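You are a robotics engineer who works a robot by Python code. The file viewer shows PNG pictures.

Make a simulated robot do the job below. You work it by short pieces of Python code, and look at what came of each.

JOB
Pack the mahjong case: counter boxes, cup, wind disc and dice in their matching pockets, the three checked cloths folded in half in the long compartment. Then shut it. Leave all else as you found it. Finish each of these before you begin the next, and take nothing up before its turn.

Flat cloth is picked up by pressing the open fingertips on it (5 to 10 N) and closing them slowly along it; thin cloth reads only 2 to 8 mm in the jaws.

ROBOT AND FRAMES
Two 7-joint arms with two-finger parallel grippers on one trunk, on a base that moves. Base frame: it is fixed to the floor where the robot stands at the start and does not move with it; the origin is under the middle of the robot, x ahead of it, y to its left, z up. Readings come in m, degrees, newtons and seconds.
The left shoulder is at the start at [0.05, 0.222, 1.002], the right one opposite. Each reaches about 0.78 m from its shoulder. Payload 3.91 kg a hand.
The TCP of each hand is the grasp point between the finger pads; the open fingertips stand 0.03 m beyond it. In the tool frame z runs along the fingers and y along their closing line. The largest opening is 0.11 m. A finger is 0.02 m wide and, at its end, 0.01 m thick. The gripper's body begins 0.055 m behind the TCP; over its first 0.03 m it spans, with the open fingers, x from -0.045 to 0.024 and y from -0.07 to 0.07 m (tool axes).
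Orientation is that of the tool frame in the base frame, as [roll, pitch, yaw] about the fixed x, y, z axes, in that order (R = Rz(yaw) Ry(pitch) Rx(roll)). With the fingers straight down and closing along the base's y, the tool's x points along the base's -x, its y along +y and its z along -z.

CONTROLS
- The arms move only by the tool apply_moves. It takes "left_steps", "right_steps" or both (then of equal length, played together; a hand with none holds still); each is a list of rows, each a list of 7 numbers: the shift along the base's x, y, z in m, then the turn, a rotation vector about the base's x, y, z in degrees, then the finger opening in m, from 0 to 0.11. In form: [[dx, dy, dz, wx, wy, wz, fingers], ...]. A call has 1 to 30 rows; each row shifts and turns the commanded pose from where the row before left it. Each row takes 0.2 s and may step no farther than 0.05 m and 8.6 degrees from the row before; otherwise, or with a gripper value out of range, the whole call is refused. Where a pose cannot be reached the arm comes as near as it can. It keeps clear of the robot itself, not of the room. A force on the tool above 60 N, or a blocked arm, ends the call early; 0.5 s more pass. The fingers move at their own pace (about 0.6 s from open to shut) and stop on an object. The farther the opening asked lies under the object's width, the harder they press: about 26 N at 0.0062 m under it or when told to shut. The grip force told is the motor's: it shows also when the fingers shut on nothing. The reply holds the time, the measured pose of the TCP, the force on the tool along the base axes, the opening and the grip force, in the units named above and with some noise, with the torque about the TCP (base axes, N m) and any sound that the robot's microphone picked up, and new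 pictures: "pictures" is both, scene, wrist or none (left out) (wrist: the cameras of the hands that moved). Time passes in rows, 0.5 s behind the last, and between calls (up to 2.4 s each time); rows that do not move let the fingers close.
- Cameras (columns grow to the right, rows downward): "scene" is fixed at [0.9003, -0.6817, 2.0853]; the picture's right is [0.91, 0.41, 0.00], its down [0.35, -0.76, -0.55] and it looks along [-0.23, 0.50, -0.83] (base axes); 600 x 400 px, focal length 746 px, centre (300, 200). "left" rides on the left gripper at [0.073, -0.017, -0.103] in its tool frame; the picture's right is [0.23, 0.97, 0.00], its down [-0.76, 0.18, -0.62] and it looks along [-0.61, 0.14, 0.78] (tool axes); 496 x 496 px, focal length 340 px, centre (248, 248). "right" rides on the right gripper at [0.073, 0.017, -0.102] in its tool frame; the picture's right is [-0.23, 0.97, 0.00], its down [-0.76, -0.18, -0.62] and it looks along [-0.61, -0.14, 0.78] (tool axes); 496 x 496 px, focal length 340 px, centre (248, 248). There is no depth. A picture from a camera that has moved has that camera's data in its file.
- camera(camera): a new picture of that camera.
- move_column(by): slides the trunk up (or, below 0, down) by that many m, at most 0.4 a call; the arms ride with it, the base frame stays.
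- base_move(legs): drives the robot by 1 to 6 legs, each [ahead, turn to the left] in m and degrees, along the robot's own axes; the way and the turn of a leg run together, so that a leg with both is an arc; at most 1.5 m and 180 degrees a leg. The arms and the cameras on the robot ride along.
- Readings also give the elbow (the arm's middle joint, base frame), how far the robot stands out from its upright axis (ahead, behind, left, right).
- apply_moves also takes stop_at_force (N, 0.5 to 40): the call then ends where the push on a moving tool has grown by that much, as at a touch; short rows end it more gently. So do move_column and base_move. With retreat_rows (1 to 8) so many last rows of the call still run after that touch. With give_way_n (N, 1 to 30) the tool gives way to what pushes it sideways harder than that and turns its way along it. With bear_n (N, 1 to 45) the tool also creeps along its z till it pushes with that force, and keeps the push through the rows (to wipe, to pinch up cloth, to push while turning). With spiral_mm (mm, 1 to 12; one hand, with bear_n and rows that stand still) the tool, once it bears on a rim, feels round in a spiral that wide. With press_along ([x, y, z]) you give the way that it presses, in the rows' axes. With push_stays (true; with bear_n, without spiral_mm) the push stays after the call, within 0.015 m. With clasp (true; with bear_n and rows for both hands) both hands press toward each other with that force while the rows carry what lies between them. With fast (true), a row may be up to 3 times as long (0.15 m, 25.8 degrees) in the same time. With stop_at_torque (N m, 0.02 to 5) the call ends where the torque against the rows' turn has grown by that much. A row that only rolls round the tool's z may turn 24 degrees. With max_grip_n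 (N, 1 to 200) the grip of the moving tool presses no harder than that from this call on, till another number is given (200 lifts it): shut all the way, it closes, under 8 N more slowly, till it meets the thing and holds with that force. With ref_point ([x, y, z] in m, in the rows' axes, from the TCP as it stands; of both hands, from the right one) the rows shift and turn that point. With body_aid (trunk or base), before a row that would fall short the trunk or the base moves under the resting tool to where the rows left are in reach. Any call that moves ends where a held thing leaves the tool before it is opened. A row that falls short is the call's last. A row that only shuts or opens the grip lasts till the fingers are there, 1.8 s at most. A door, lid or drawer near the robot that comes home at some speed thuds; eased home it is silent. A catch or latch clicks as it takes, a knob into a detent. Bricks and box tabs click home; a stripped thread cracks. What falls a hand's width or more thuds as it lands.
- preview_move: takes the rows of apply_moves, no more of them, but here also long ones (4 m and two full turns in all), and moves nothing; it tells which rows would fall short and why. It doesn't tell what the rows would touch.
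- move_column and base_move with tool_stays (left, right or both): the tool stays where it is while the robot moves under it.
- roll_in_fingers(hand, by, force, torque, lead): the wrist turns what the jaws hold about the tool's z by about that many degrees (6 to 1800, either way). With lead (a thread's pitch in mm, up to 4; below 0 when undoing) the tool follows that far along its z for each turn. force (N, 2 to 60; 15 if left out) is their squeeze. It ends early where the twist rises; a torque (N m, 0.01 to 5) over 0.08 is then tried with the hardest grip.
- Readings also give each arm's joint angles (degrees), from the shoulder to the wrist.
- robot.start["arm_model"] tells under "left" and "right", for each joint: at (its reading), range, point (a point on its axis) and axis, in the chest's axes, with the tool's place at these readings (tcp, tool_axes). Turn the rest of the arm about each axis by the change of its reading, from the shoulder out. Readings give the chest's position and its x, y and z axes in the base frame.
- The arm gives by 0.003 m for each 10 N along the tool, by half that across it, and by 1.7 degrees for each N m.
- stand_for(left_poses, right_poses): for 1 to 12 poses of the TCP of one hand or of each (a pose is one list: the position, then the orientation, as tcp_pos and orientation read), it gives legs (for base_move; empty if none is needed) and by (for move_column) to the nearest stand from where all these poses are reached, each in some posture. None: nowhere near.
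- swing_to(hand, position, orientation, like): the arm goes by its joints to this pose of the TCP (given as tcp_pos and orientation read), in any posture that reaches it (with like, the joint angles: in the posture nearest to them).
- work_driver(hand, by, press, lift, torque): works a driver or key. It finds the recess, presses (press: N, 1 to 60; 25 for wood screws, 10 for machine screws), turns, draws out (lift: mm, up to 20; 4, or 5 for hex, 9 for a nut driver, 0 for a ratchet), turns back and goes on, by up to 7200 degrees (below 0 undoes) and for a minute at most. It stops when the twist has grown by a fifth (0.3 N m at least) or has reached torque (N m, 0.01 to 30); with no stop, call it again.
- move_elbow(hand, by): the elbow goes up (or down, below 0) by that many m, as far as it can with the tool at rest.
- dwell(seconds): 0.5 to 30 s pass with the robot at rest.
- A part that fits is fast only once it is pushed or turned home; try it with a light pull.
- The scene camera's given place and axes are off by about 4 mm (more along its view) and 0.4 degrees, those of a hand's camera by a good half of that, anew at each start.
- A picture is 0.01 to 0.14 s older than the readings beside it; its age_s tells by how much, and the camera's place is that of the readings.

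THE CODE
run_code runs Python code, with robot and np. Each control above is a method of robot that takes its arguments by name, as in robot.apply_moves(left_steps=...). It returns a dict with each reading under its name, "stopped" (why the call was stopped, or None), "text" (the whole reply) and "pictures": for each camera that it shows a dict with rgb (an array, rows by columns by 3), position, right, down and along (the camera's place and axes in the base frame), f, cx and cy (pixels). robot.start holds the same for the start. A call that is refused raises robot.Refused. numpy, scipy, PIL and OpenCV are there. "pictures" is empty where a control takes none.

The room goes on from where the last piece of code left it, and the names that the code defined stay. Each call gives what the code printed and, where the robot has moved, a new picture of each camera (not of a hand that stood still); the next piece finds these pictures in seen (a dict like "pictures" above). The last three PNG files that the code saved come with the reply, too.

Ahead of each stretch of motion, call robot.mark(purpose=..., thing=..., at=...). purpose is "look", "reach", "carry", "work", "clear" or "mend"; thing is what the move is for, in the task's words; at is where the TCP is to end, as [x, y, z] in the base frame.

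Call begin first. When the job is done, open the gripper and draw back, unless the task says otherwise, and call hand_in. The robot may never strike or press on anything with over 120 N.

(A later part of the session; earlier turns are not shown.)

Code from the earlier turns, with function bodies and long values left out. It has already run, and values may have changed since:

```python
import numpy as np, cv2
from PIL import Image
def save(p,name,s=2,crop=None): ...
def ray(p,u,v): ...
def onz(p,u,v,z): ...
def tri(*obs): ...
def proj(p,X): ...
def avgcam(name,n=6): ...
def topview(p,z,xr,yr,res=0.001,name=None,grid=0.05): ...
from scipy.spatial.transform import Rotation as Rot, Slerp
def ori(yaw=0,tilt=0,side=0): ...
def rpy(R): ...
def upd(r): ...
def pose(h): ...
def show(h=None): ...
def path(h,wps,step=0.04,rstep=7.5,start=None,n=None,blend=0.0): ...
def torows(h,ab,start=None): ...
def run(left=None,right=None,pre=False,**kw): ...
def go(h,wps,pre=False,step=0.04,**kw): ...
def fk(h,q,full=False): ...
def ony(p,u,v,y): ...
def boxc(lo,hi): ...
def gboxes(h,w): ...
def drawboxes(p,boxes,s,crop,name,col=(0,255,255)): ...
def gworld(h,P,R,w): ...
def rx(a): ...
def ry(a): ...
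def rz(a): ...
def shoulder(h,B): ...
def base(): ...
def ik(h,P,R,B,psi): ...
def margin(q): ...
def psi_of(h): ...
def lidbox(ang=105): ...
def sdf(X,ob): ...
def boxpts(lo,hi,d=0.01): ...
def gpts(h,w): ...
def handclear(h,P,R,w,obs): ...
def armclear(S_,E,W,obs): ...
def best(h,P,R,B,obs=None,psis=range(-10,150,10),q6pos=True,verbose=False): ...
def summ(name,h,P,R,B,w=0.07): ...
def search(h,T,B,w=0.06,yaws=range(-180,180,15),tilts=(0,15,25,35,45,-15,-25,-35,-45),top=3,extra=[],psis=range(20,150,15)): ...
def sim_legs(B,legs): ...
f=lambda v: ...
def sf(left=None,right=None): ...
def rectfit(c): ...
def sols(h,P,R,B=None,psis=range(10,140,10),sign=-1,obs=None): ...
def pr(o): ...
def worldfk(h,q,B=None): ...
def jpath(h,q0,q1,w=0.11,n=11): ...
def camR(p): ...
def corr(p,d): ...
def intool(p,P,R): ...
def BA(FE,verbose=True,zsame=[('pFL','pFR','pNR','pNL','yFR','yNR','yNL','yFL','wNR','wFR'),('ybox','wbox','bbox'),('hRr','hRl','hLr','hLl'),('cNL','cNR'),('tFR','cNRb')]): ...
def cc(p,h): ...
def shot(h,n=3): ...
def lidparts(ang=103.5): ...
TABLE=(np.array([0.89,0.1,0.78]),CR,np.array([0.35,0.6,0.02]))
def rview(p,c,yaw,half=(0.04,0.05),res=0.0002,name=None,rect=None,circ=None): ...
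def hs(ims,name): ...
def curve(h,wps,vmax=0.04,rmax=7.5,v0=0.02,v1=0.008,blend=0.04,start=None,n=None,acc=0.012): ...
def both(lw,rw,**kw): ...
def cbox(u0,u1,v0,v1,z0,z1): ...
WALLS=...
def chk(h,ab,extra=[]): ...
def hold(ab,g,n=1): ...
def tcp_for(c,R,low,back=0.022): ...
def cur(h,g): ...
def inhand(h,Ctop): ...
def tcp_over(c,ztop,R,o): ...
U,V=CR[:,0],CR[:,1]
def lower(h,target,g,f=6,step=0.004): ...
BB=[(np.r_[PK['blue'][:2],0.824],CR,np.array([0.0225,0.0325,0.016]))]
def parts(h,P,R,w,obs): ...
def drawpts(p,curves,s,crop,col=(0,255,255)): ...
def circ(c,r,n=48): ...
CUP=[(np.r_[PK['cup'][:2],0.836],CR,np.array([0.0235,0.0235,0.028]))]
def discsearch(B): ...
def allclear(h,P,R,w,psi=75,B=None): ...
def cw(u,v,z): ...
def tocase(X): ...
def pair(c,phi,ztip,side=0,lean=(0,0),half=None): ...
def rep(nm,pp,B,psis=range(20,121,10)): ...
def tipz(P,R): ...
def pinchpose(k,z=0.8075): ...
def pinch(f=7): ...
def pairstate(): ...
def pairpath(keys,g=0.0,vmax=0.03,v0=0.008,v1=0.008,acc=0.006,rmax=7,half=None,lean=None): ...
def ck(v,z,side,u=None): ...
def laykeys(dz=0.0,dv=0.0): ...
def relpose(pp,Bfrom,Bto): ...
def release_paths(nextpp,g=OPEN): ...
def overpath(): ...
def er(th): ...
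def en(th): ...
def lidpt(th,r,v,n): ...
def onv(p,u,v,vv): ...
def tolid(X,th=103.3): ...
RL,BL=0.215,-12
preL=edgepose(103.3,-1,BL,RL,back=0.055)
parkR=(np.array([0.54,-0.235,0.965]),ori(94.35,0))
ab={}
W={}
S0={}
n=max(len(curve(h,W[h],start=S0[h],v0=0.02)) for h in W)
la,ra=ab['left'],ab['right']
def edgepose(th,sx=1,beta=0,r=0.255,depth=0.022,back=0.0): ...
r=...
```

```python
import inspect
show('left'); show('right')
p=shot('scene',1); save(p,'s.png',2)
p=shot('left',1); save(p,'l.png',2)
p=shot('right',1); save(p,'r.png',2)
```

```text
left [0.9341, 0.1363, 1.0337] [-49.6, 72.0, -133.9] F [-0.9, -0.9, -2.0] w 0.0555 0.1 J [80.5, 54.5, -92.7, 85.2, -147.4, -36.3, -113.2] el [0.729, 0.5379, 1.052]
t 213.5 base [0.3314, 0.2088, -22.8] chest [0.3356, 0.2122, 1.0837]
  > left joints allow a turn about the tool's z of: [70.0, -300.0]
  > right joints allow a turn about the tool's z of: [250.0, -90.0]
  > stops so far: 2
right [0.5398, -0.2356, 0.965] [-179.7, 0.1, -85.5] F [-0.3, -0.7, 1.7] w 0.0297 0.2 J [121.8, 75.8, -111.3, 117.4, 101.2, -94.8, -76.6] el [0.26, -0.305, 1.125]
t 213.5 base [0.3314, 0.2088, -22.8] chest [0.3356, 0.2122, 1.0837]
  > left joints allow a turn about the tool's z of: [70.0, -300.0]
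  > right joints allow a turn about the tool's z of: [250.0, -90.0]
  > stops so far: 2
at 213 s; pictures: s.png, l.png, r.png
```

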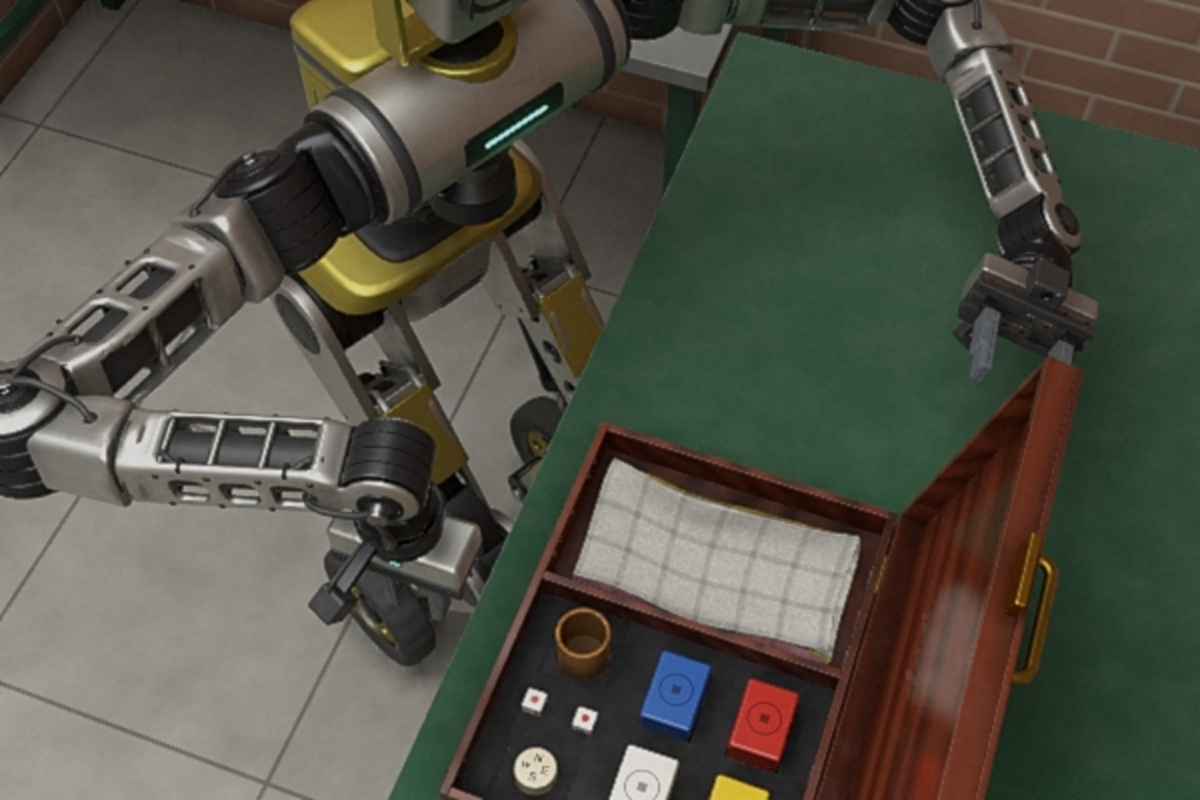

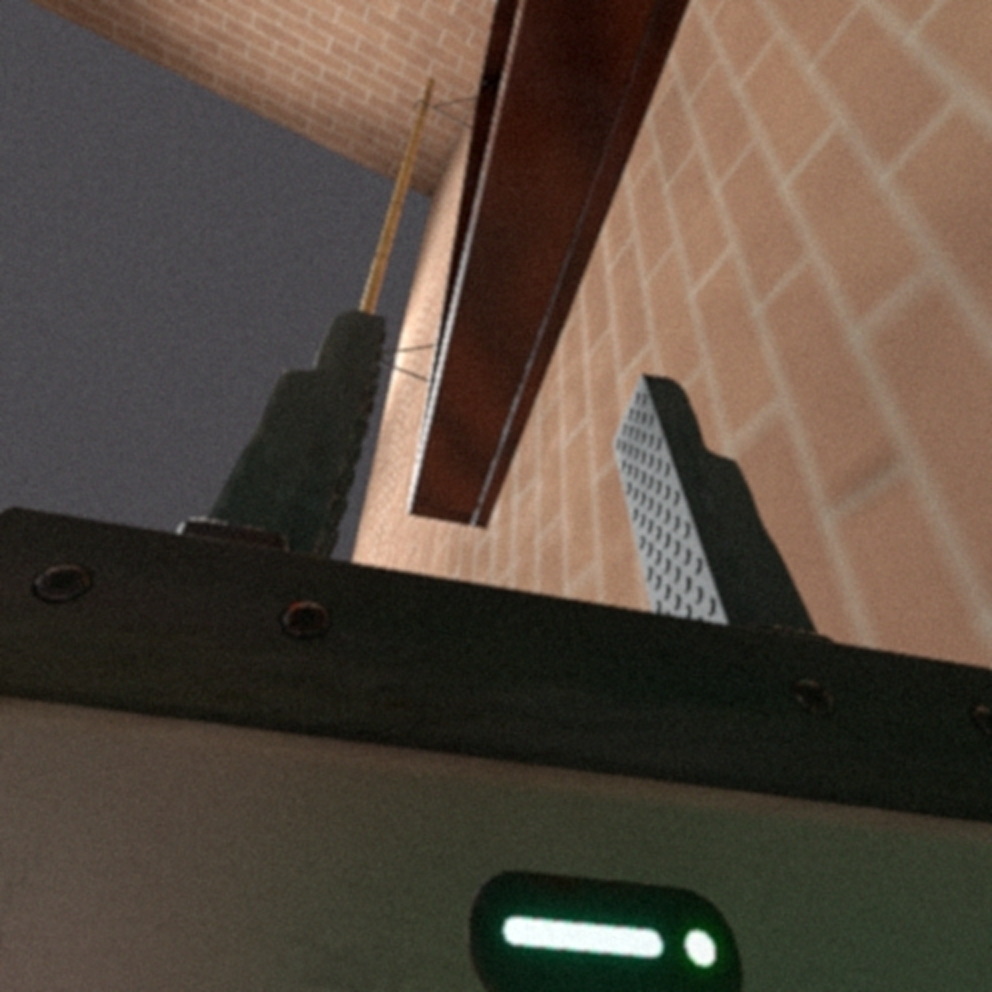

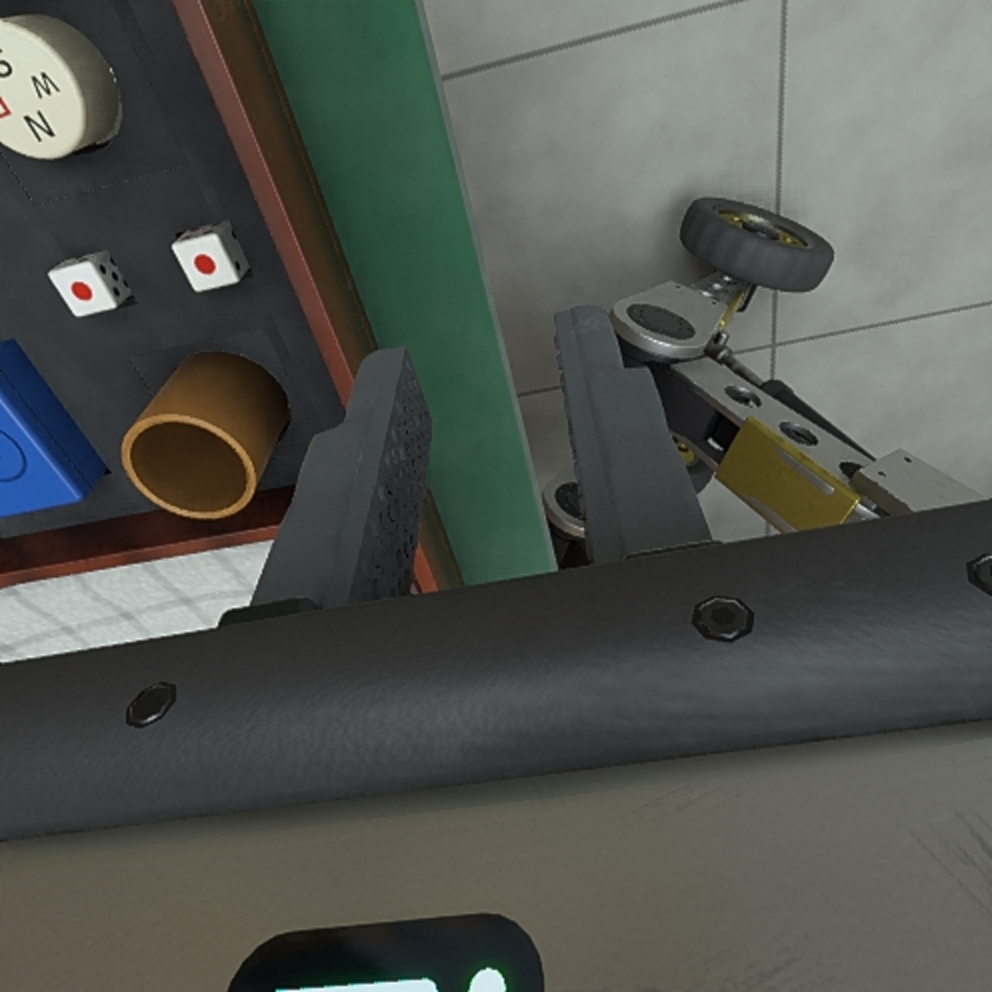

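```python
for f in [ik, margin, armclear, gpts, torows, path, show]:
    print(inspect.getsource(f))
print(robot.start['arm_model']['left'])
B=base(); print(B)
for sx in (-1,1):
  for beta in (-30,-12,10,30):
    print('sx',sx,'beta',beta)
    for th in (103,80,60,45,30,18):
        P,R=edgepose(th,sx,beta,0.215)
        o=sols('left',P,R,B,psis=range(10,150,10),sign=-1,obs=lidparts(th)+[TABLE])
        o=sorted(o,key=lambda x:-x[1])
        print('  ',th,[ (x[0],x[1]) for x in sorted(o)], o[0][3] if o else None)
```

```text
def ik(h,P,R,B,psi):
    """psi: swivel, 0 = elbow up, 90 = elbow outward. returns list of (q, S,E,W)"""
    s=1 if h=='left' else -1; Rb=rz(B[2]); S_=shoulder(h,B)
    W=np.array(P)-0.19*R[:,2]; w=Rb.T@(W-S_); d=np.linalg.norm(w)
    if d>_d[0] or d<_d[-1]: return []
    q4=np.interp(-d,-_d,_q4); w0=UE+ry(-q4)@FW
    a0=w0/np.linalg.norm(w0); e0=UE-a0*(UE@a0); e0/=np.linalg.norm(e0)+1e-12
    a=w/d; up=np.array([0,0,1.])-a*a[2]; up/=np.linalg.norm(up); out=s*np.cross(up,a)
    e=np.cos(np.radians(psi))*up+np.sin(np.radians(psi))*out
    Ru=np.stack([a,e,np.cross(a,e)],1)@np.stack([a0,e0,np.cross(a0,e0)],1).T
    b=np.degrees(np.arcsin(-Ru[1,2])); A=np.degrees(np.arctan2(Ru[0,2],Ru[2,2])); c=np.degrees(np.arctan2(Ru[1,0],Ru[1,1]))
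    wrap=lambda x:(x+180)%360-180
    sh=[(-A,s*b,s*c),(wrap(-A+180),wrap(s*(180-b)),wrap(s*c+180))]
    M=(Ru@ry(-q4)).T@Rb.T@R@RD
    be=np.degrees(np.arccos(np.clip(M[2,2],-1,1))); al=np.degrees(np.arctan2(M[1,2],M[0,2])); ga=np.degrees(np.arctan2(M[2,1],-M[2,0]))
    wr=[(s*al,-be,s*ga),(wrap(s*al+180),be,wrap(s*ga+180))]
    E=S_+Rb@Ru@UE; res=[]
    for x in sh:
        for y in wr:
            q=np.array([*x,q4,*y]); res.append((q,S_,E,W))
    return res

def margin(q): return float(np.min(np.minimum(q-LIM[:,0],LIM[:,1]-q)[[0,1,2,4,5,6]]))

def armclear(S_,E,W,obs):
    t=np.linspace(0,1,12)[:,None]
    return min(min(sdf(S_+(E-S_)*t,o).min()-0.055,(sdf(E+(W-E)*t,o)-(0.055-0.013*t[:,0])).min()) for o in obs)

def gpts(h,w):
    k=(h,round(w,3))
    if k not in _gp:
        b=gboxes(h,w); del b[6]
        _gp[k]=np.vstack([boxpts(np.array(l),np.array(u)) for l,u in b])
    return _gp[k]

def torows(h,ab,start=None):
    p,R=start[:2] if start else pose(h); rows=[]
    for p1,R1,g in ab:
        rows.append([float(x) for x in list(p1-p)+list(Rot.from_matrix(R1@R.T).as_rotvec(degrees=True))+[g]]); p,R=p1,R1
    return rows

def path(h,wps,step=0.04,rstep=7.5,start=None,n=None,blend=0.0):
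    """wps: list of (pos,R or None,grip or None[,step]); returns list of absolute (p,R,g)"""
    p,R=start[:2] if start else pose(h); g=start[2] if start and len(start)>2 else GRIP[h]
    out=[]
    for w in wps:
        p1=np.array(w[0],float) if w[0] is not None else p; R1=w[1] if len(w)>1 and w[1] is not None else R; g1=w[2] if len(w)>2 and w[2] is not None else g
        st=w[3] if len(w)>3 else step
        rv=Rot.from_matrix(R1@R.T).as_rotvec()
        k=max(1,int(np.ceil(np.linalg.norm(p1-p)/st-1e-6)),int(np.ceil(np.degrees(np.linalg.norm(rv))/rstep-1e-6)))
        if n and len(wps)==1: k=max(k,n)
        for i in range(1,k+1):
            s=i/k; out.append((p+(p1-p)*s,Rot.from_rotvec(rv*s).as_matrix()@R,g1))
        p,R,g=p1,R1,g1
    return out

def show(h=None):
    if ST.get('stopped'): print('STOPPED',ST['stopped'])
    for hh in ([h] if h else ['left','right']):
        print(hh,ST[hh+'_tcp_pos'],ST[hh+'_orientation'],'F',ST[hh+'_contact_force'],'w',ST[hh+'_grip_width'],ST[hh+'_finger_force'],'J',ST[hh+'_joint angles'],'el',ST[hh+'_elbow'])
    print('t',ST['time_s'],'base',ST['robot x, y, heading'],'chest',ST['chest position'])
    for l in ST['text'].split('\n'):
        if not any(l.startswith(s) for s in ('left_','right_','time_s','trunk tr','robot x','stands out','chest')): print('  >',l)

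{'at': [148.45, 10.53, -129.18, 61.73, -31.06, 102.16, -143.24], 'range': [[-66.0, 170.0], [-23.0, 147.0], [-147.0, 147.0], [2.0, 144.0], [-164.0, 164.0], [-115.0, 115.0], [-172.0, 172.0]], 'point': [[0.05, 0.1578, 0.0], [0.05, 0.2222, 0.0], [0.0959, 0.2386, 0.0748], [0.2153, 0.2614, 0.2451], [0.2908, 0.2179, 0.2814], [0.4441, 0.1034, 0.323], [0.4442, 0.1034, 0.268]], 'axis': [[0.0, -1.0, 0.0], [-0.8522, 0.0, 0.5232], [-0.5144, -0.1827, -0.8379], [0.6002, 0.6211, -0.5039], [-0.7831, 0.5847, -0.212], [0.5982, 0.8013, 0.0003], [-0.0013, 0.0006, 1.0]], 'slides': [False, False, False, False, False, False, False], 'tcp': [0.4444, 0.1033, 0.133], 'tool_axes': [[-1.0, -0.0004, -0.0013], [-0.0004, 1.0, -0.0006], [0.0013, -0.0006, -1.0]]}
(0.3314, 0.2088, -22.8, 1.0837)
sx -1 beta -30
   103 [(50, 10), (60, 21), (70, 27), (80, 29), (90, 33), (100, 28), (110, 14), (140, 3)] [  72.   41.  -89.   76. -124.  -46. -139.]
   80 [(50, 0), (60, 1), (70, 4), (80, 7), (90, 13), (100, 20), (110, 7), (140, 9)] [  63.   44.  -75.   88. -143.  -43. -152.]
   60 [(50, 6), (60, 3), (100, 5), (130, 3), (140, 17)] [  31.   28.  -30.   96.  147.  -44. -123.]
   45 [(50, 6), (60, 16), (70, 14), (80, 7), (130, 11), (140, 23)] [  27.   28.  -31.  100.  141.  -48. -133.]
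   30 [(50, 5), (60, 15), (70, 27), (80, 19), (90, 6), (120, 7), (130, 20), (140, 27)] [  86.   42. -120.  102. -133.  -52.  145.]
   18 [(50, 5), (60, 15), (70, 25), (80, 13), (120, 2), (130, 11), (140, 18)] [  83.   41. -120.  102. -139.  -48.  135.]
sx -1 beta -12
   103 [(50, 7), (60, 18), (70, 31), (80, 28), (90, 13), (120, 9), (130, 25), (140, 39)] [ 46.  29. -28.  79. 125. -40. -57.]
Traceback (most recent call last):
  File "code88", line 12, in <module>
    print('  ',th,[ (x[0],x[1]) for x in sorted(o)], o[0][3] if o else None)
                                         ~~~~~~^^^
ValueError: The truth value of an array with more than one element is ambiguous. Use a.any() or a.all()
at 213 s; pictures: none, as the robot has not moved
```

```python
B=base()
for sx in (-1,1):
  for beta in (-30,-12,10,30):
    print('sx',sx,'beta',beta)
    for th in (103,80,60,45,30,18):
        P,R=edgepose(th,sx,beta,0.215)
        o=sols('left',P,R,B,psis=range(10,150,10),sign=-1,obs=lidparts(th)+[TABLE])
        b=sorted(o,key=lambda x:-x[1])
        print('  ',th,[ (x[0],x[1]) for x in o], b[0][3] if o else None)
wp=[edgepose(103.3,-1,-12,0.215,back=0.055)]
for psi in range(60,120,5):
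    for q,S_,E,W in ik('left',*wp[0],B,psi):
        if q[5]<0 and abs(q[2])<147 and q[1]<90: print(psi,np.round(q),np.round(E,3))
```

```text
sx -1 beta -30
   103 [(50, 10), (60, 21), (70, 27), (80, 29), (90, 33), (100, 28), (110, 14), (140, 3)] [  72.   41.  -89.   76. -124.  -46. -139.]
   80 [(50, 0), (60, 1), (70, 4), (80, 7), (90, 13), (100, 20), (110, 7), (140, 9)] [  63.   44.  -75.   88. -143.  -43. -152.]
   60 [(50, 6), (60, 3), (100, 5), (130, 3), (140, 17)] [  31.   28.  -30.   96.  147.  -44. -123.]
   45 [(50, 6), (60, 16), (70, 14), (80, 7), (130, 11), (140, 23)] [  27.   28.  -31.  100.  141.  -48. -133.]
   30 [(50, 5), (60, 15), (70, 27), (80, 19), (90, 6), (120, 7), (130, 20), (140, 27)] [  86.   42. -120.  102. -133.  -52.  145.]
   18 [(50, 5), (60, 15), (70, 25), (80, 13), (120, 2), (130, 11), (140, 18)] [  83.   41. -120.  102. -139.  -48.  135.]
sx -1 beta -12
   103 [(50, 7), (60, 18), (70, 31), (80, 28), (90, 13), (120, 9), (130, 25), (140, 39)] [ 46.  29. -28.  79. 125. -40. -57.]
   80 [(50, 3), (50, 3), (60, 6), (70, 10), (80, 17), (90, 21), (120, 17), (130, 35), (140, 48)] [ 38.  31. -26.  98. 116. -36. -68.]
   60 [(50, 2), (50, 4), (60, 10), (70, 7), (80, 0), (100, 3), (120, 26), (130, 43), (140, 55)] [ 30.  32. -26. 111. 109. -35. -83.]
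   45 [(50, 1), (50, 1), (60, 12), (70, 24), (80, 26), (90, 14), (110, 2), (120, 32), (130, 49), (140, 55)] [ 23.  32. -27. 117. 105. -34. -98.]
   30 [(50, 1), (60, 11), (70, 23), (80, 37), (90, 37), (100, 8), (110, 4), (120, 35), (130, 50), (140, 55)] [  17.   32.  -30.  119.  103.  -34. -117.]
   18 [(50, 1), (60, 11), (70, 22), (80, 36), (90, 38), (100, 9), (120, 19), (130, 32), (140, 37)] [  63.   52.  -96.  118. -126.  -19.  116.]
sx -1 beta 10
   103 [(50, 6), (50, 2), (60, 15), (90, 1), (100, 16), (110, 30), (120, 41), (130, 52), (140, 53)] [ 58.  30. -29.  76. 103. -59. -34.]
   80 [(50, 1), (50, 6), (60, 12), (60, 11), (70, 16), (70, 2), (90, 27), (100, 47), (110, 59), (120, 67), (130, 62), (140, 55)] [ 59.  45. -45. 104.  97. -37. -33.]
   60 [(50, 1), (50, 6), (60, 11), (60, 12), (70, 23), (70, 2), (80, 39), (90, 57), (100, 75), (110, 75), (120, 69), (130, 62), (140, 55)] [ 72.  55. -72. 122.  60. -18.  -7.]
   45 [(50, 2), (50, 4), (60, 11), (60, 6), (70, 23), (80, 37), (90, 54), (100, 71), (110, 74), (120, 69), (130, 62), (140, 55)] [ 52.  51. -60. 131.  33. -26.  -8.]
   30 [(50, 2), (60, 10), (70, 20), (80, 33), (90, 48), (100, 64), (110, 73), (120, 69), (130, 63), (140, 56)] [ 46.  50. -68. 135.   1. -27.  -1.]
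   18 [(50, 1), (60, 8), (70, 17), (80, 28), (90, 41), (100, 56), (110, 71), (120, 68), (130, 63), (140, 57)] [ 42.  49. -76. 134. -25. -27.   4.]
sx -1 beta 30
   103 [(80, 11), (90, 23), (100, 34), (110, 44), (120, 47), (130, 42), (140, 36)] [ 81.  33. -55.  64. 111. -68. -30.]
   80 [(60, 11), (60, 8), (70, 28), (70, 9), (80, 42), (90, 57), (100, 67), (110, 62), (120, 55), (130, 47), (140, 39)] [ 90.  48. -75. 101.  97. -45. -16.]
   60 [(50, 8), (50, 3), (60, 18), (60, 9), (70, 30), (70, 9), (80, 44), (90, 60), (100, 67), (110, 60), (120, 52), (130, 45), (140, 38)] [ 84.  49. -72. 125.  58. -48.   6.]
   45 [(40, 5), (50, 12), (60, 21), (60, 4), (70, 31), (70, 1), (80, 44), (90, 57), (100, 58), (110, 53), (120, 48), (130, 43), (140, 39)] [ 77.  45. -77. 137.  28. -57.  14.]
   30 [(30, 2), (40, 6), (50, 12), (60, 18), (70, 26), (80, 36), (90, 46), (100, 47), (110, 48), (120, 48), (130, 47), (140, 47)] [ 58.  39. -79. 142.  -0. -67.   5.]
   18 [(40, 2), (50, 7), (60, 12), (70, 18), (80, 26), (90, 34), (100, 42), (110, 46), (120, 50), (130, 54), (140, 53)] [ 32.  34. -72. 139. -23. -61. -14.]
sx 1 beta -30
   103 [(50, 10), (60, 21), (70, 33), (80, 45), (90, 40), (100, 28), (110, 14), (140, 3)] [  80.   40. -102.   76. -114.  -51.   37.]
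   80 [(50, 7), (60, 18), (70, 30), (80, 44), (90, 33), (100, 21), (110, 7), (140, 9)] [  82.   44. -103.   88. -120.  -53.   15.]
   60 [(50, 6), (60, 17), (70, 29), (80, 35), (90, 24), (100, 11), (130, 3), (140, 17)] [  81.   46. -105.   96. -129.  -52.   -3.]
   45 [(50, 6), (60, 16), (70, 28), (80, 28), (90, 16), (100, 2), (130, 11), (140, 23)] [  89.   43. -119.  100. -126.  -56.  -22.]
   30 [(50, 5), (60, 15), (70, 27), (80, 20), (90, 6), (120, 7), (130, 20), (140, 31)] [ 23.  28. -33. 102. 133. -52.  35.]
   18 [(50, 5), (60, 15), (70, 25), (80, 13), (110, 0), (120, 15), (130, 27), (140, 37)] [ 21.  28. -34. 102. 127. -54.  26.]
sx 1 beta -12
   103 [(50, 7), (60, 18), (70, 31), (80, 28), (90, 13), (120, 9), (130, 25), (140, 39)] [ 46.  29. -28.  79. 125. -40. 123.]
   80 [(50, 3), (50, 3), (60, 14), (70, 27), (80, 38), (90, 21), (120, 17), (130, 35), (140, 48)] [ 38.  31. -26.  98. 116. -36. 112.]
   60 [(50, 2), (50, 4), (60, 12), (70, 25), (80, 40), (90, 29), (100, 3), (120, 26), (130, 43), (140, 55)] [ 30.  32. -26. 111. 109. -35.  97.]
   45 [(50, 1), (50, 1), (60, 12), (70, 24), (80, 39), (90, 34), (100, 6), (110, 2), (120, 32), (130, 49), (140, 55)] [ 23.  32. -27. 117. 105. -34.  82.]
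   30 [(50, 1), (60, 11), (70, 23), (80, 37), (90, 37), (100, 8), (110, 4), (120, 35), (130, 51), (140, 55)] [ 17.  32. -30. 119. 103. -34.  63.]
   18 [(50, 1), (60, 11), (70, 22), (80, 36), (90, 38), (100, 9), (110, 3), (120, 34), (130, 51), (140, 55)] [ 12.  32. -32. 118. 103. -34.  45.]
sx 1 beta 10
   103 [(50, 6), (50, 2), (60, 15), (90, 1), (100, 16), (110, 30), (120, 32), (130, 28), (140, 26)] [ 68.  39. -50.  76. 123. -47. 140.]
   80 [(50, 1), (50, 6), (60, 12), (60, 11), (70, 16), (70, 2), (90, 27), (100, 34), (110, 28), (120, 25), (130, 24), (140, 24)] [ 79.  53. -73. 104. 117. -22. 138.]
   60 [(50, 1), (50, 6), (60, 11), (60, 12), (70, 23), (70, 2), (80, 39), (90, 7), (110, 10), (120, 17), (130, 23), (140, 28)] [ 103.   55. -108.  122.   -7.   -8. -109.]
   45 [(50, 2), (50, 4), (60, 11), (60, 6), (70, 23), (80, 37), (90, 29), (100, 4), (120, 15), (130, 26), (140, 35)] [  97.   54. -110.  131.  -20.  -23. -118.]
   30 [(50, 2), (60, 10), (70, 20), (80, 33), (90, 29), (100, 11), (120, 13), (130, 31), (140, 45)] [ 17.  33. -36. 135.  35. -37. 127.]
   18 [(50, 1), (60, 8), (70, 17), (80, 28), (90, 25), (100, 12), (120, 8), (130, 31), (140, 52)] [ 11.  34. -42. 134.  22. -27. 120.]
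sx 1 beta 30
   103 [(80, 11), (90, 23), (100, 28), (110, 25), (120, 22), (130, 21), (140, 20)] [ 92.  37. -79.  64. 130. -59. 144.]
   80 [(60, 11), (60, 8), (70, 24), (70, 9), (80, 15), (90, 10), (100, 8), (110, 7), (120, 7), (130, 9), (140, 11)] [ 123.   45. -119.  101.  130.  -23.  148.]
   60 [(50, 8), (50, 3), (60, 18), (60, 9), (70, 25), (70, 9), (80, 13), (90, 5), (130, 4), (140, 9)] [ 123.   47. -117.  125.   49.  -26. -147.]
   45 [(40, 5), (50, 12), (60, 21), (60, 4), (70, 31), (70, 1), (80, 28), (90, 17), (100, 6), (130, 5), (140, 13)] [ 115.   42. -116.  137.   18.  -46. -132.]
   30 [(30, 2), (40, 6), (50, 12), (60, 18), (70, 26), (80, 28), (90, 18), (100, 8), (130, 8), (140, 18)] [  94.   36. -111.  142.   -3.  -68. -144.]
   18 [(40, 2), (50, 7), (60, 12), (70, 18), (80, 24), (90, 15), (100, 6), (130, 6), (140, 16)] [  86.   28. -121.  139.  -22.  -81. -148.]
60 [ 106.   48. -132.   84. -117.  -50. -130.] [0.735 0.509 1.127]
65 [ 102.   50. -125.   84. -122.  -47. -127.] [0.734 0.517 1.114]
70 [  97.   52. -118.   84. -127.  -45. -125.] [0.732 0.523 1.099]
75 [  92.   53. -110.   84. -133.  -42. -122.] [0.73  0.528 1.084]
80 [  87.   54. -102.   84. -140.  -40. -118.] [0.728 0.532 1.069]
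85 [  81.   55.  -94.   84. -147.  -38. -113.] [0.725 0.535 1.054]
90 [  76.   55.  -86.   84. -155.  -36. -108.] [0.722 0.536 1.038]
95 [  70.   54.  -77.   84. -163.  -35. -103.] [0.719 0.536 1.023]
100 [  65.   53.  -69.   84. -171.  -34.  -97.] [0.716 0.534 1.007]
105 [ 60.  52. -62.  84. 180. -34. -91.] [0.712 0.531 0.992]
110 [ 55.  50. -54.  84. 171. -34. -85.] [0.709 0.527 0.977]
115 [ 51.  48. -48.  84. 163. -35. -79.] [0.705 0.522 0.963]
at 213 s; pictures: none, as the robot has not moved
```

```python
def cage(th,lag=0,beta=-12,r=0.215,depth=0.022,back=0.0,gap=0.004):
    # hand orientation as for lid angle th+lag; finger-pad centre on the lid's mid-plane
    P0,R=edgepose(th+lag,-1,beta,r,depth)
    z=R[:,2]
    mid=lidpt(th,r,-depth/2,0.012)          # middle of the overlap
    P=mid-(0.03-depth/2/np.cos(np.radians(beta))+back)*z
    wid=0.02*np.cos(np.radians(beta))+depth*abs(np.sin(np.radians(beta)))
    g=(0.028+wid*np.sin(np.radians(lag)))/np.cos(np.radians(lag))+gap
    return P,R,g
def lagf(th,t0=52,w=14):
    x=(t0-th)
    return 0 if x<-w else (x if x>w else (x+w)**2/(4*w))
for t0,thE,beta in ((52,28,-12),(48,28,-12),(52,22,-12),(48,22,-22)):
    P,R,g=cage(103.3,0,-12)
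    ab=path('left',[(P,R,0.055)],step=0.02)
    for th in np.linspace(103.3,thE,20)[1:]:
        f=(103.3-th)/(103.3-thE)
        ab.append(cage(th,lagf(th,t0),-12+(beta+12)*f))
    print(t0,thE,beta,np.round(ab[-1][0],3),round(ab[-1][2],4),lagf(thE,t0))
    r=run(left=ab,pre=True)
    print(' wall/table clear',min(handclear('left',P,R,g,WALLS+[TABLE]) for P,R,g in ab))
print(r.keys())
```

```text
52 28 -12 [0.699 0.065 0.953] 0.0454 24
22 rows: left hand would fall short: row 20, 21, 22 (row 20: joint 5, 7 at its end (1 is at the shoulder); short by 0.007 m and 0.0 degrees; another posture of the arm reaches the last pose; with body_aid the robot looks for a place from which the rows are in reach)
 wall/table clear 0.03098261819952421
48 28 -12 [0.7   0.065 0.953] 0.0426 20
22 rows: left hand would fall short: row 19, 20, 21, 22 (row 19: joint 5, 7 at its end (1 is at the shoulder); short by 0.005 m and 1.0 degrees; another posture of the arm reaches the last pose; with body_aid the robot looks for a place from which the rows are in reach)
 wall/table clear 0.034827053236406794
52 22 -12 [0.689 0.064 0.933] 0.0503 30
22 rows: left hand would fall short: row 19, 20, 21, 22 (row 19: joint 5, 7 at its end (1 is at the shoulder); short by 0.01 m and 1.0 degrees; another posture of the arm reaches the last pose; with body_aid the robot looks for a place from which the rows are in reach)
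 wall/table clear 0.01111748492547317
48 22 -22 [0.691 0.063 0.931] 0.0482 26
22 rows: left hand would fall short: row 18, 19, 20, 21, 22 (row 18: joint 5, 7 at its end (1 is at the shoulder); short by 0.014 m and 1.0 degrees; another posture of the arm reaches the last pose; with body_aid the robot looks for a place from which the rows are in reach)
 wall/table clear -0.00012549398016601862
dict_keys(['stopped', 'text', 'left hand would fall short', 'pictures'])
at 213 s; pictures: scene
```

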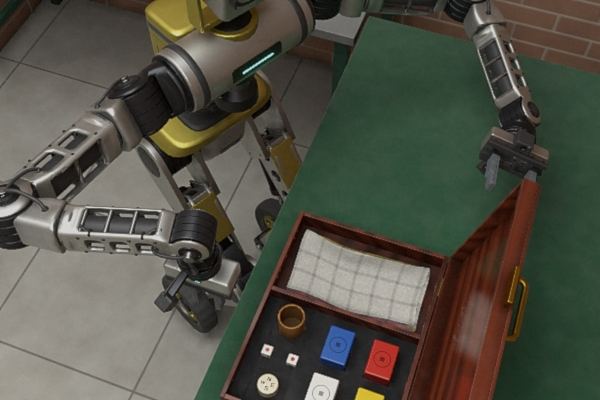

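```python
def barpt(th,rb=0.26,nb=0.055,vb=-0.20): return lidpt(th,rb,vb,nb)
def Rbar(lean):  # lean>0: fingers point away from the robot (+U)
    return Rot.from_rotvec(-V*np.radians(lean)).as_matrix()@ori(94.35,0)
print(Rbar(10)[:,2],U)
for thE in (40,36):
    P,R,g=cage(103.3,0,-12)
    ab=path('left',[(P,R,0.055)],step=0.02)
    for th in np.linspace(103.3,thE,18)[1:]:
        ab.append(cage(th,lagf(th,54,12),-12))
    print(thE,np.round(ab[-1][0],3),round(ab[-1][2],4),lagf(thE,54,12))
    r=run(left=ab,pre=True)
    print(' wall/table clear',min(handclear('left',P,R,g,WALLS+[TABLE]) for P,R,g in ab))
    for lean in (-15,-8,0,8):
        R=Rbar(lean); P=barpt(thE)-0.018*R[:,2]
        lp=lidparts(thE)
        o=sols('right',P,R,B,psis=range(10,140,15),sign=-1,obs=lp+[TABLE])
        o2=sols('right',P-0.05*R[:,2],R,B,psis=range(10,140,15),sign=-1,obs=lp+[TABLE])
        print('  lean',lean,np.round(P,3),'lid clear %.3f'%handclear('right',P,R,0.032,[lp[0],lp[2]]),[(x[0],x[1],x[2]) for x in o],[(x[0],x[1]) for x in o2])
for th,lean in ((30,0),(20,0),(10,0),(0,0),(0,10),(0,20)):
    R=Rbar(lean); P=barpt(th)-0.018*R[:,2]; lp=lidparts(th)
    o=sols('right',P,R,B,psis=range(10,140,15),sign=-1,obs=lp+[TABLE])
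    print(th,lean,np.round(P,3),'lid clear %.3f'%handclear('right',P,R,0.01,[lp[0],lp[2]]),[(x[0],x[1],x[2]) for x in o])
```

```text
[ 0.1731  0.0132 -0.9848] [0.9971 0.0758 0.    ]
40 [0.726 0.067 0.989] 0.0389 14
20 rows: every row is in reach
 wall/table clear 0.06514791739423421
  lean -15 [ 0.738 -0.14   1.071] lid clear 0.003 [(40, 10, 0.136), (55, 9, 0.126), (70, 3, 0.112)] [(40, 3)]
  lean -8 [ 0.735 -0.14   1.072] lid clear 0.001 [(40, 9, 0.146), (55, 17, 0.137), (70, 11, 0.123), (85, 3, 0.106)] [(40, 10), (55, 9), (70, 4)]
  lean 0 [ 0.733 -0.14   1.072] lid clear -0.001 [(40, 7, 0.151), (55, 21, 0.144), (70, 20, 0.133), (85, 11, 0.117), (100, 2, 0.096)] [(40, 8), (55, 20), (70, 13), (85, 6)]
  lean 8 [ 0.73  -0.141  1.072] lid clear -0.003 [(40, 5, 0.149), (55, 19, 0.145), (70, 29, 0.137), (70, 0, 0.137), (85, 19, 0.124), (85, 1, 0.124), (100, 10, 0.106)] [(40, 5), (55, 20), (70, 23), (85, 14), (85, 0), (100, 5)]
36 [0.716 0.066 0.977] 0.0413 18
20 rows: every row is in reach
 wall/table clear 0.05383808116958168
  lean -15 [ 0.723 -0.141  1.059] lid clear 0.005 [(40, 9, 0.145), (55, 12, 0.138), (70, 5, 0.122)] [(40, 8), (55, 3)]
  lean -8 [ 0.721 -0.141  1.06 ] lid clear 0.002 [(40, 7, 0.151), (55, 20, 0.147), (70, 13, 0.133), (85, 5, 0.114)] [(40, 9), (55, 13), (70, 6)]
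  lean 0 [ 0.719 -0.141  1.06 ] lid clear -0.000 [(40, 5, 0.151), (55, 20, 0.151), (70, 22, 0.141), (85, 13, 0.124), (100, 3, 0.102)] [(40, 7), (55, 21), (70, 16), (85, 7)]
  lean 8 [ 0.716 -0.142  1.06 ] lid clear -0.002 [(40, 3, 0.151), (55, 18, 0.151), (70, 31, 0.145), (70, 3, 0.145), (85, 21, 0.131), (85, 0, 0.131), (100, 10, 0.111)] [(40, 4), (55, 18), (70, 25), (70, 2), (85, 16), (85, 4), (100, 6)]
30 0 [ 0.699 -0.143  1.04 ] lid clear 0.007 [(40, 3, 0.151), (55, 18, 0.151), (70, 25, 0.15), (70, 2, 0.15), (85, 15, 0.135), (100, 5, 0.112)]
20 0 [ 0.671 -0.145  1.003] lid clear 0.009 [(40, 0, 0.152), (55, 14, 0.152), (55, 2, 0.152), (70, 30, 0.152), (70, 8, 0.152), (85, 19, 0.148), (100, 8, 0.131)]
10 0 [ 0.651 -0.147  0.962] lid clear 0.011 [(55, 11, 0.153), (55, 5, 0.153), (70, 29, 0.153), (70, 8, 0.153), (85, 23, 0.151), (100, 11, 0.14)]
0 0 [ 0.637 -0.148  0.918] lid clear 0.014 [(55, 9, 0.155), (55, 7, 0.155), (70, 27, 0.155), (70, 4, 0.155), (85, 27, 0.154), (100, 15, 0.146), (115, 2, 0.129)]
0 10 [ 0.634 -0.148  0.917] lid clear 0.011 [(40, 0, 0.153), (55, 4, 0.153), (55, 11, 0.153), (70, 22, 0.153), (70, 8, 0.153), (85, 36, 0.153), (100, 23, 0.151), (115, 10, 0.141)]
0 20 [ 0.631 -0.148  0.916] lid clear 0.008 [(40, 3, 0.151), (55, 15, 0.151), (70, 16, 0.151), (70, 13, 0.151), (85, 45, 0.151), (100, 32, 0.151), (115, 19, 0.149), (130, 7, 0.135)]
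at 213 s; pictures: scene
```

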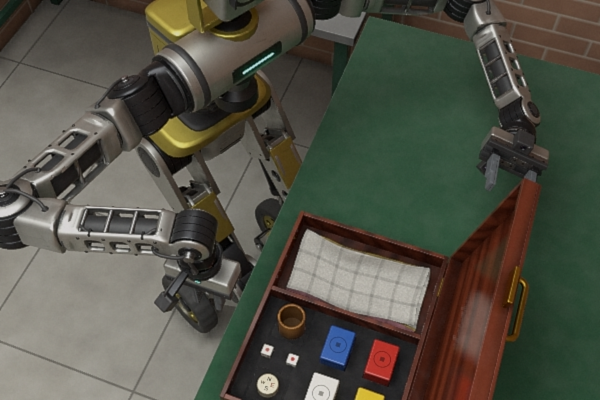

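```python
p=shot('left',3)
im=cv2.resize(np.asarray(p['rgb']).astype(np.uint8),None,fx=2,fy=2,interpolation=cv2.INTER_CUBIC)
im=np.clip(im.astype(float)*1.6,0,255).astype(np.uint8)
for n_ in (-0.002,0.026):
    for r_ in np.arange(0.12,0.301,0.02):
        x,y=proj(p,lidpt(103.3,r_,0,n_))[:2]
        cv2.circle(im,(int(round(x*2+0.5)),int(round(y*2+0.5))),3,(0,255,0),-1)
Image.fromarray(im).save('l.png')
```

```text
at 213 s; pictures: l.png
```

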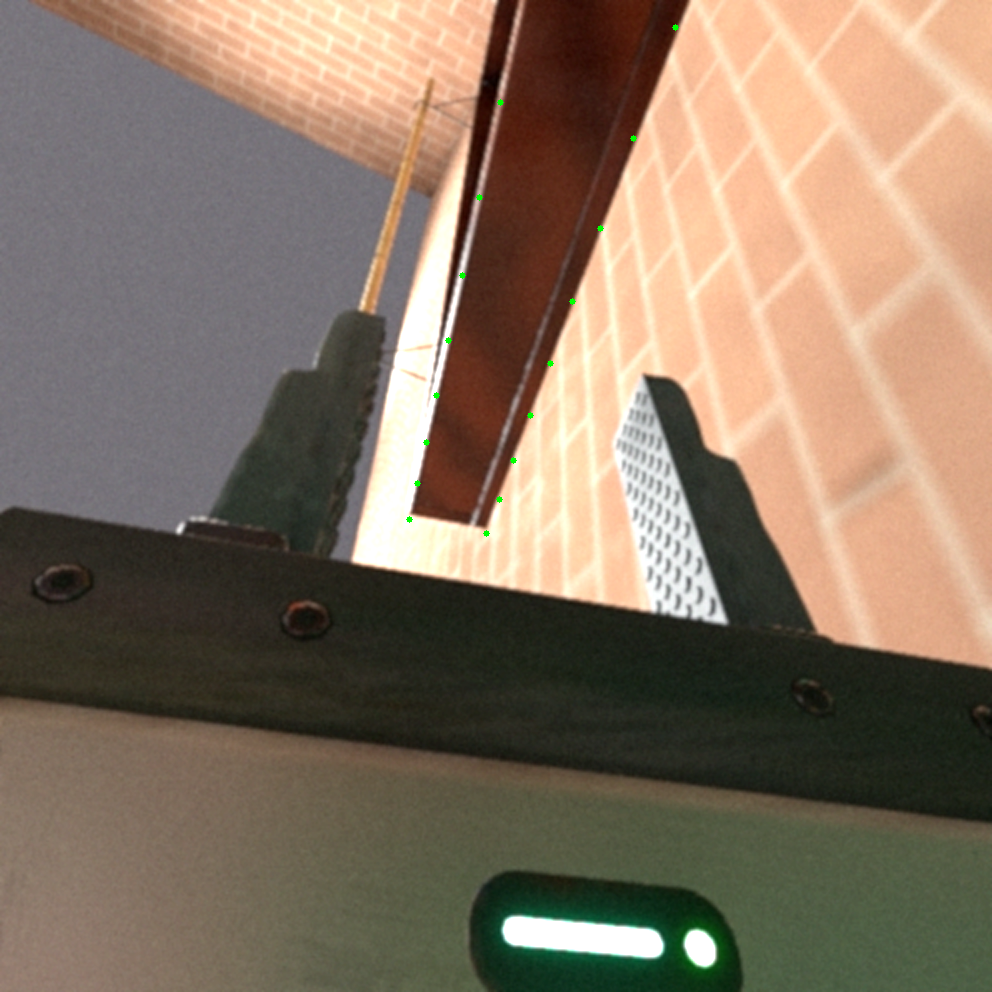

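```python
P,R,g=cage(103.3,0,-12)
ab=curve('left',[(P,R,0.055)],vmax=0.02,v0=0.012,v1=0.008)
ab[-1]=(ab[-1][0],ab[-1][1],0.034)
print(len(ab),np.round(P,4))
robot.mark(purpose='reach',thing='lid of the mahjong case',at=[float(x) for x in P])
r=run(left=ab); show('left')
p=shot('left',2); save(p,'l.png',2)
```

```text
4 [0.9406 0.0833 1.0472]
left [0.9413, 0.083, 1.0468] [-48.7, 72.4, -133.1] F [-1.3, -0.7, -2.6] w 0.0345 0.1 J [84.2, 45.7, -95.2, 79.8, -143.1, -33.4, -115.5] el [0.749, 0.496, 1.059]
t 214.9 base [0.3314, 0.2088, -22.8] chest [0.3356, 0.2122, 1.0836]
  > left joints allow a turn about the tool's z of: [70.0, -300.0]
  > stops so far: 2
at 215 s; pictures: scene, left, l.png
```

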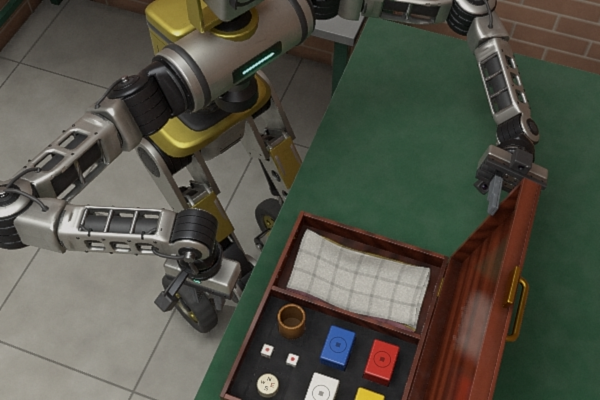

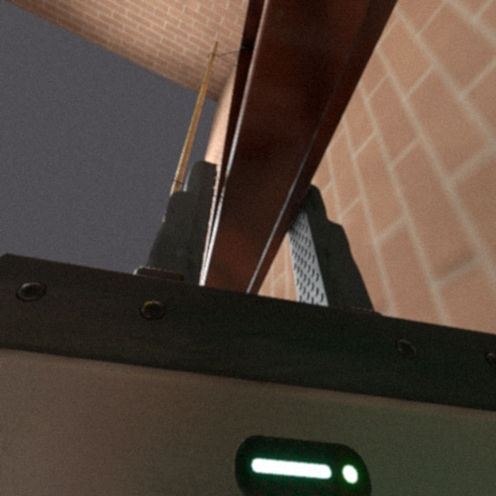

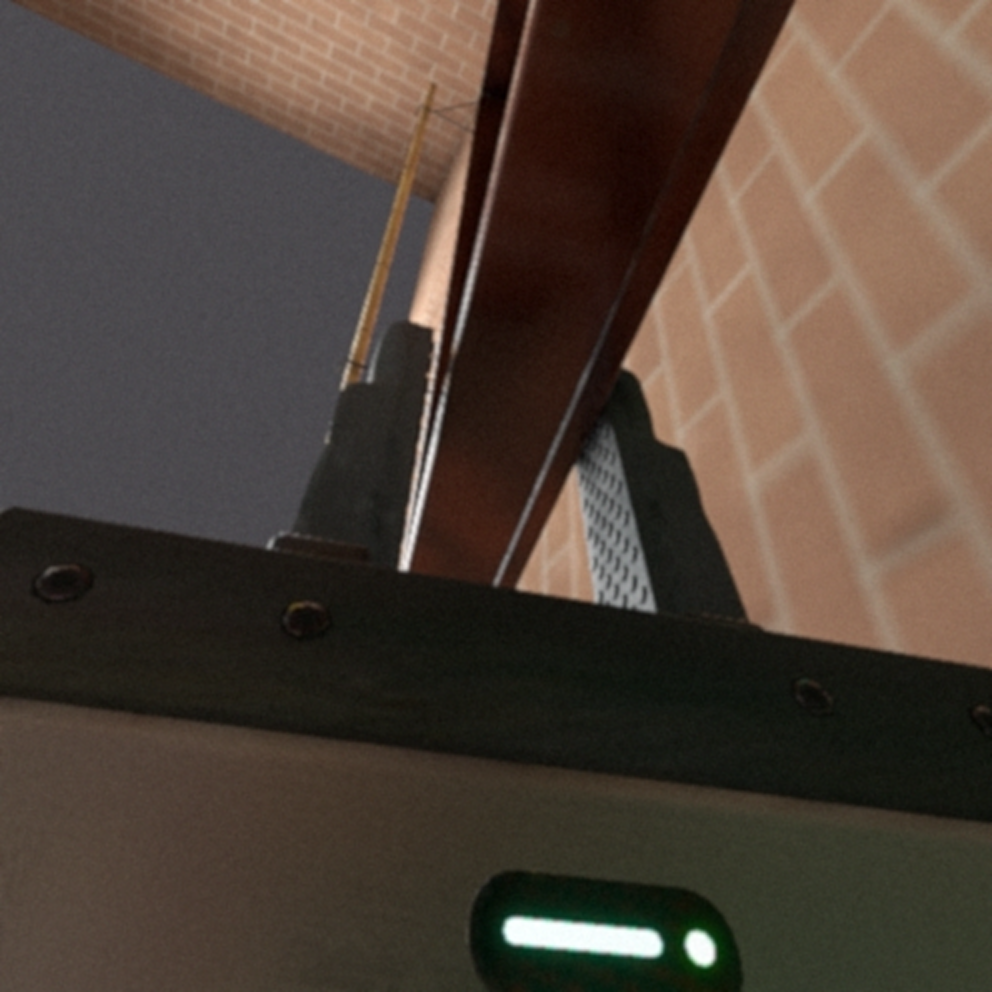

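```python
thE=36.0; N=18
s=np.linspace(0,1,N+1)[1:]
vel=np.minimum(1,np.minimum((np.arange(N)+0.7)/4,(N-np.arange(N)-0.3)/4)); s=np.cumsum(vel)/vel.sum()
ths=103.3+(thE-103.3)*s
L=[]
for i,th in enumerate(ths):
    P,R,g=cage(th,lagf(th,54,12),-12,gap=0.003)
    g=0.034 if g<=0.034 else (0.038 if g<=0.038 else 0.042)
    L.append((P,R,g))
print(np.round(ths,1),[x[2] for x in L])
LEAN=-8
Rh=Rbar(LEAN); Ph=barpt(thE)-(0.018+0.042)*Rh[:,2]
via=cw(-0.045,-0.235,1.10)
Rr=curve('right',[(via,Rbar(-2),0.028),(Ph,Rh,0.028)],vmax=0.03,v0=0.01,v1=0.008,blend=0.05,acc=0.006)
print(len(Rr),np.round(Ph,3))
for off in (8,9,10,11):
    RR=cur('right',0.03)*off+Rr
    tt=list(ths)+[thE]*(len(RR)-N)
    c=[min(handclear('right',*RR[i],lidparts(tt[max(i-1,0)])),handclear('right',*RR[i],lidparts(tt[i]))) for i in range(len(RR))]
    print(off,len(RR),np.round(c,3))
RR=cur('right',0.03)*10+Rr
r=run(left=L,right=RR,pre=True)
```

```text
[102.5 100.5  97.3  93.   88.3  83.7  79.   74.3  69.6  65.   60.3  55.6  51.   46.3  42.   38.8  36.8  36. ] [0.034, 0.034, 0.034, 0.034, 0.034, 0.034, 0.034, 0.034, 0.034, 0.034, 0.034, 0.034, 0.034, 0.038, 0.038, 0.042, 0.042, 0.042]
14 [ 0.727 -0.141  1.101]
8 22 [0.324 0.32  0.313 0.302 0.286 0.266 0.243 0.22  0.191 0.16  0.128 0.102 0.078 0.07  0.057 0.027 0.006 0.018 0.017 0.012 0.016 0.018]
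9 23 [0.324 0.32  0.313 0.302 0.286 0.266 0.243 0.22  0.195 0.166 0.134 0.105 0.08  0.066 0.07  0.047 0.027 0.01  0.019 0.017 0.012 0.016 0.018]
10 24 [0.324 0.32  0.313 0.302 0.286 0.266 0.243 0.22  0.195 0.171 0.141 0.11  0.084 0.061 0.064 0.062 0.044 0.027 0.014 0.019 0.017 0.012 0.016 0.018]
11 25 [0.324 0.32  0.313 0.302 0.286 0.266 0.243 0.22  0.195 0.171 0.147 0.116 0.088 0.064 0.052 0.064 0.056 0.044 0.027 0.014 0.019 0.017 0.012 0.016 0.018]
24 rows: every row is in reach
at 215 s; pictures: scene
```

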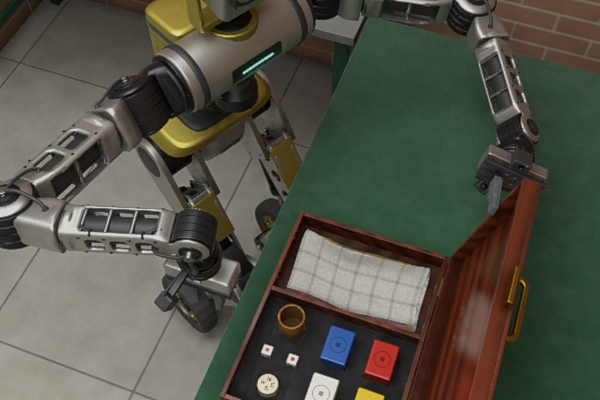

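```python
Ph=barpt(thE)-(0.018+0.052)*Rh[:,2]
via=cw(-0.045,-0.235,1.12)
Rr=curve('right',[(via,Rbar(-2),0.03),(Ph,Rh,0.03)],vmax=0.032,v0=0.01,v1=0.008,blend=0.05,acc=0.006)
RR=cur('right',0.03)*10+Rr
tt=list(ths)+[thE]*(len(RR)-N)
c=[min(handclear('right',*RR[i],lidparts(tt[max(i-1,0)])),handclear('right',*RR[i],lidparts(tt[i]))) for i in range(len(RR))]
print(np.round(c,3))
r=run(left=L,right=RR,pre=True)
if 'every row' in r['text'] and min(c)>0.018:
    robot.mark(purpose='work',thing='lid of the mahjong case',at=[float(x) for x in L[-1][0]])
    r=run(left=L,right=RR); show()
    pS=shot('scene',3); save(pS,'s.png',2)
    pL=shot('left',3); save(pL,'l.png',2)
    pR=shot('right',3); save(pR,'r.png',2)
```

```text
[0.324 0.32  0.313 0.302 0.286 0.266 0.243 0.22  0.195 0.171 0.141 0.11  0.085 0.063 0.071 0.067 0.057 0.041 0.029 0.033 0.027 0.023 0.026 0.028]
24 rows: every row is in reach
left [0.7164, 0.0661, 0.9776] [73.4, 52.0, -16.1] F [-2.3, -0.8, -3.6] w 0.042 0.6 J [44.0, 50.0, -65.6, 120.2, -163.0, -10.1, -173.6] el [0.689, 0.539, 0.941]
right [0.7289, -0.1407, 1.1115] [172.0, 0.1, -85.5] F [-0.5, -0.8, 0.9] w 0.0297 0.1 J [122.1, 22.6, -104.8, 61.5, 118.5, -110.3, -78.8] el [0.481, -0.195, 1.228]
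t 220.1 base [0.3314, 0.2088, -22.8] chest [0.3357, 0.2121, 1.0828]
  > left joints allow a turn about the tool's z of: [0.0, -360.0]
  > right joints allow a turn about the tool's z of: [260.0, -90.0]
  > stops so far: 2
at 220 s; pictures: scene, right, left, s.png, l.png, r.png
```

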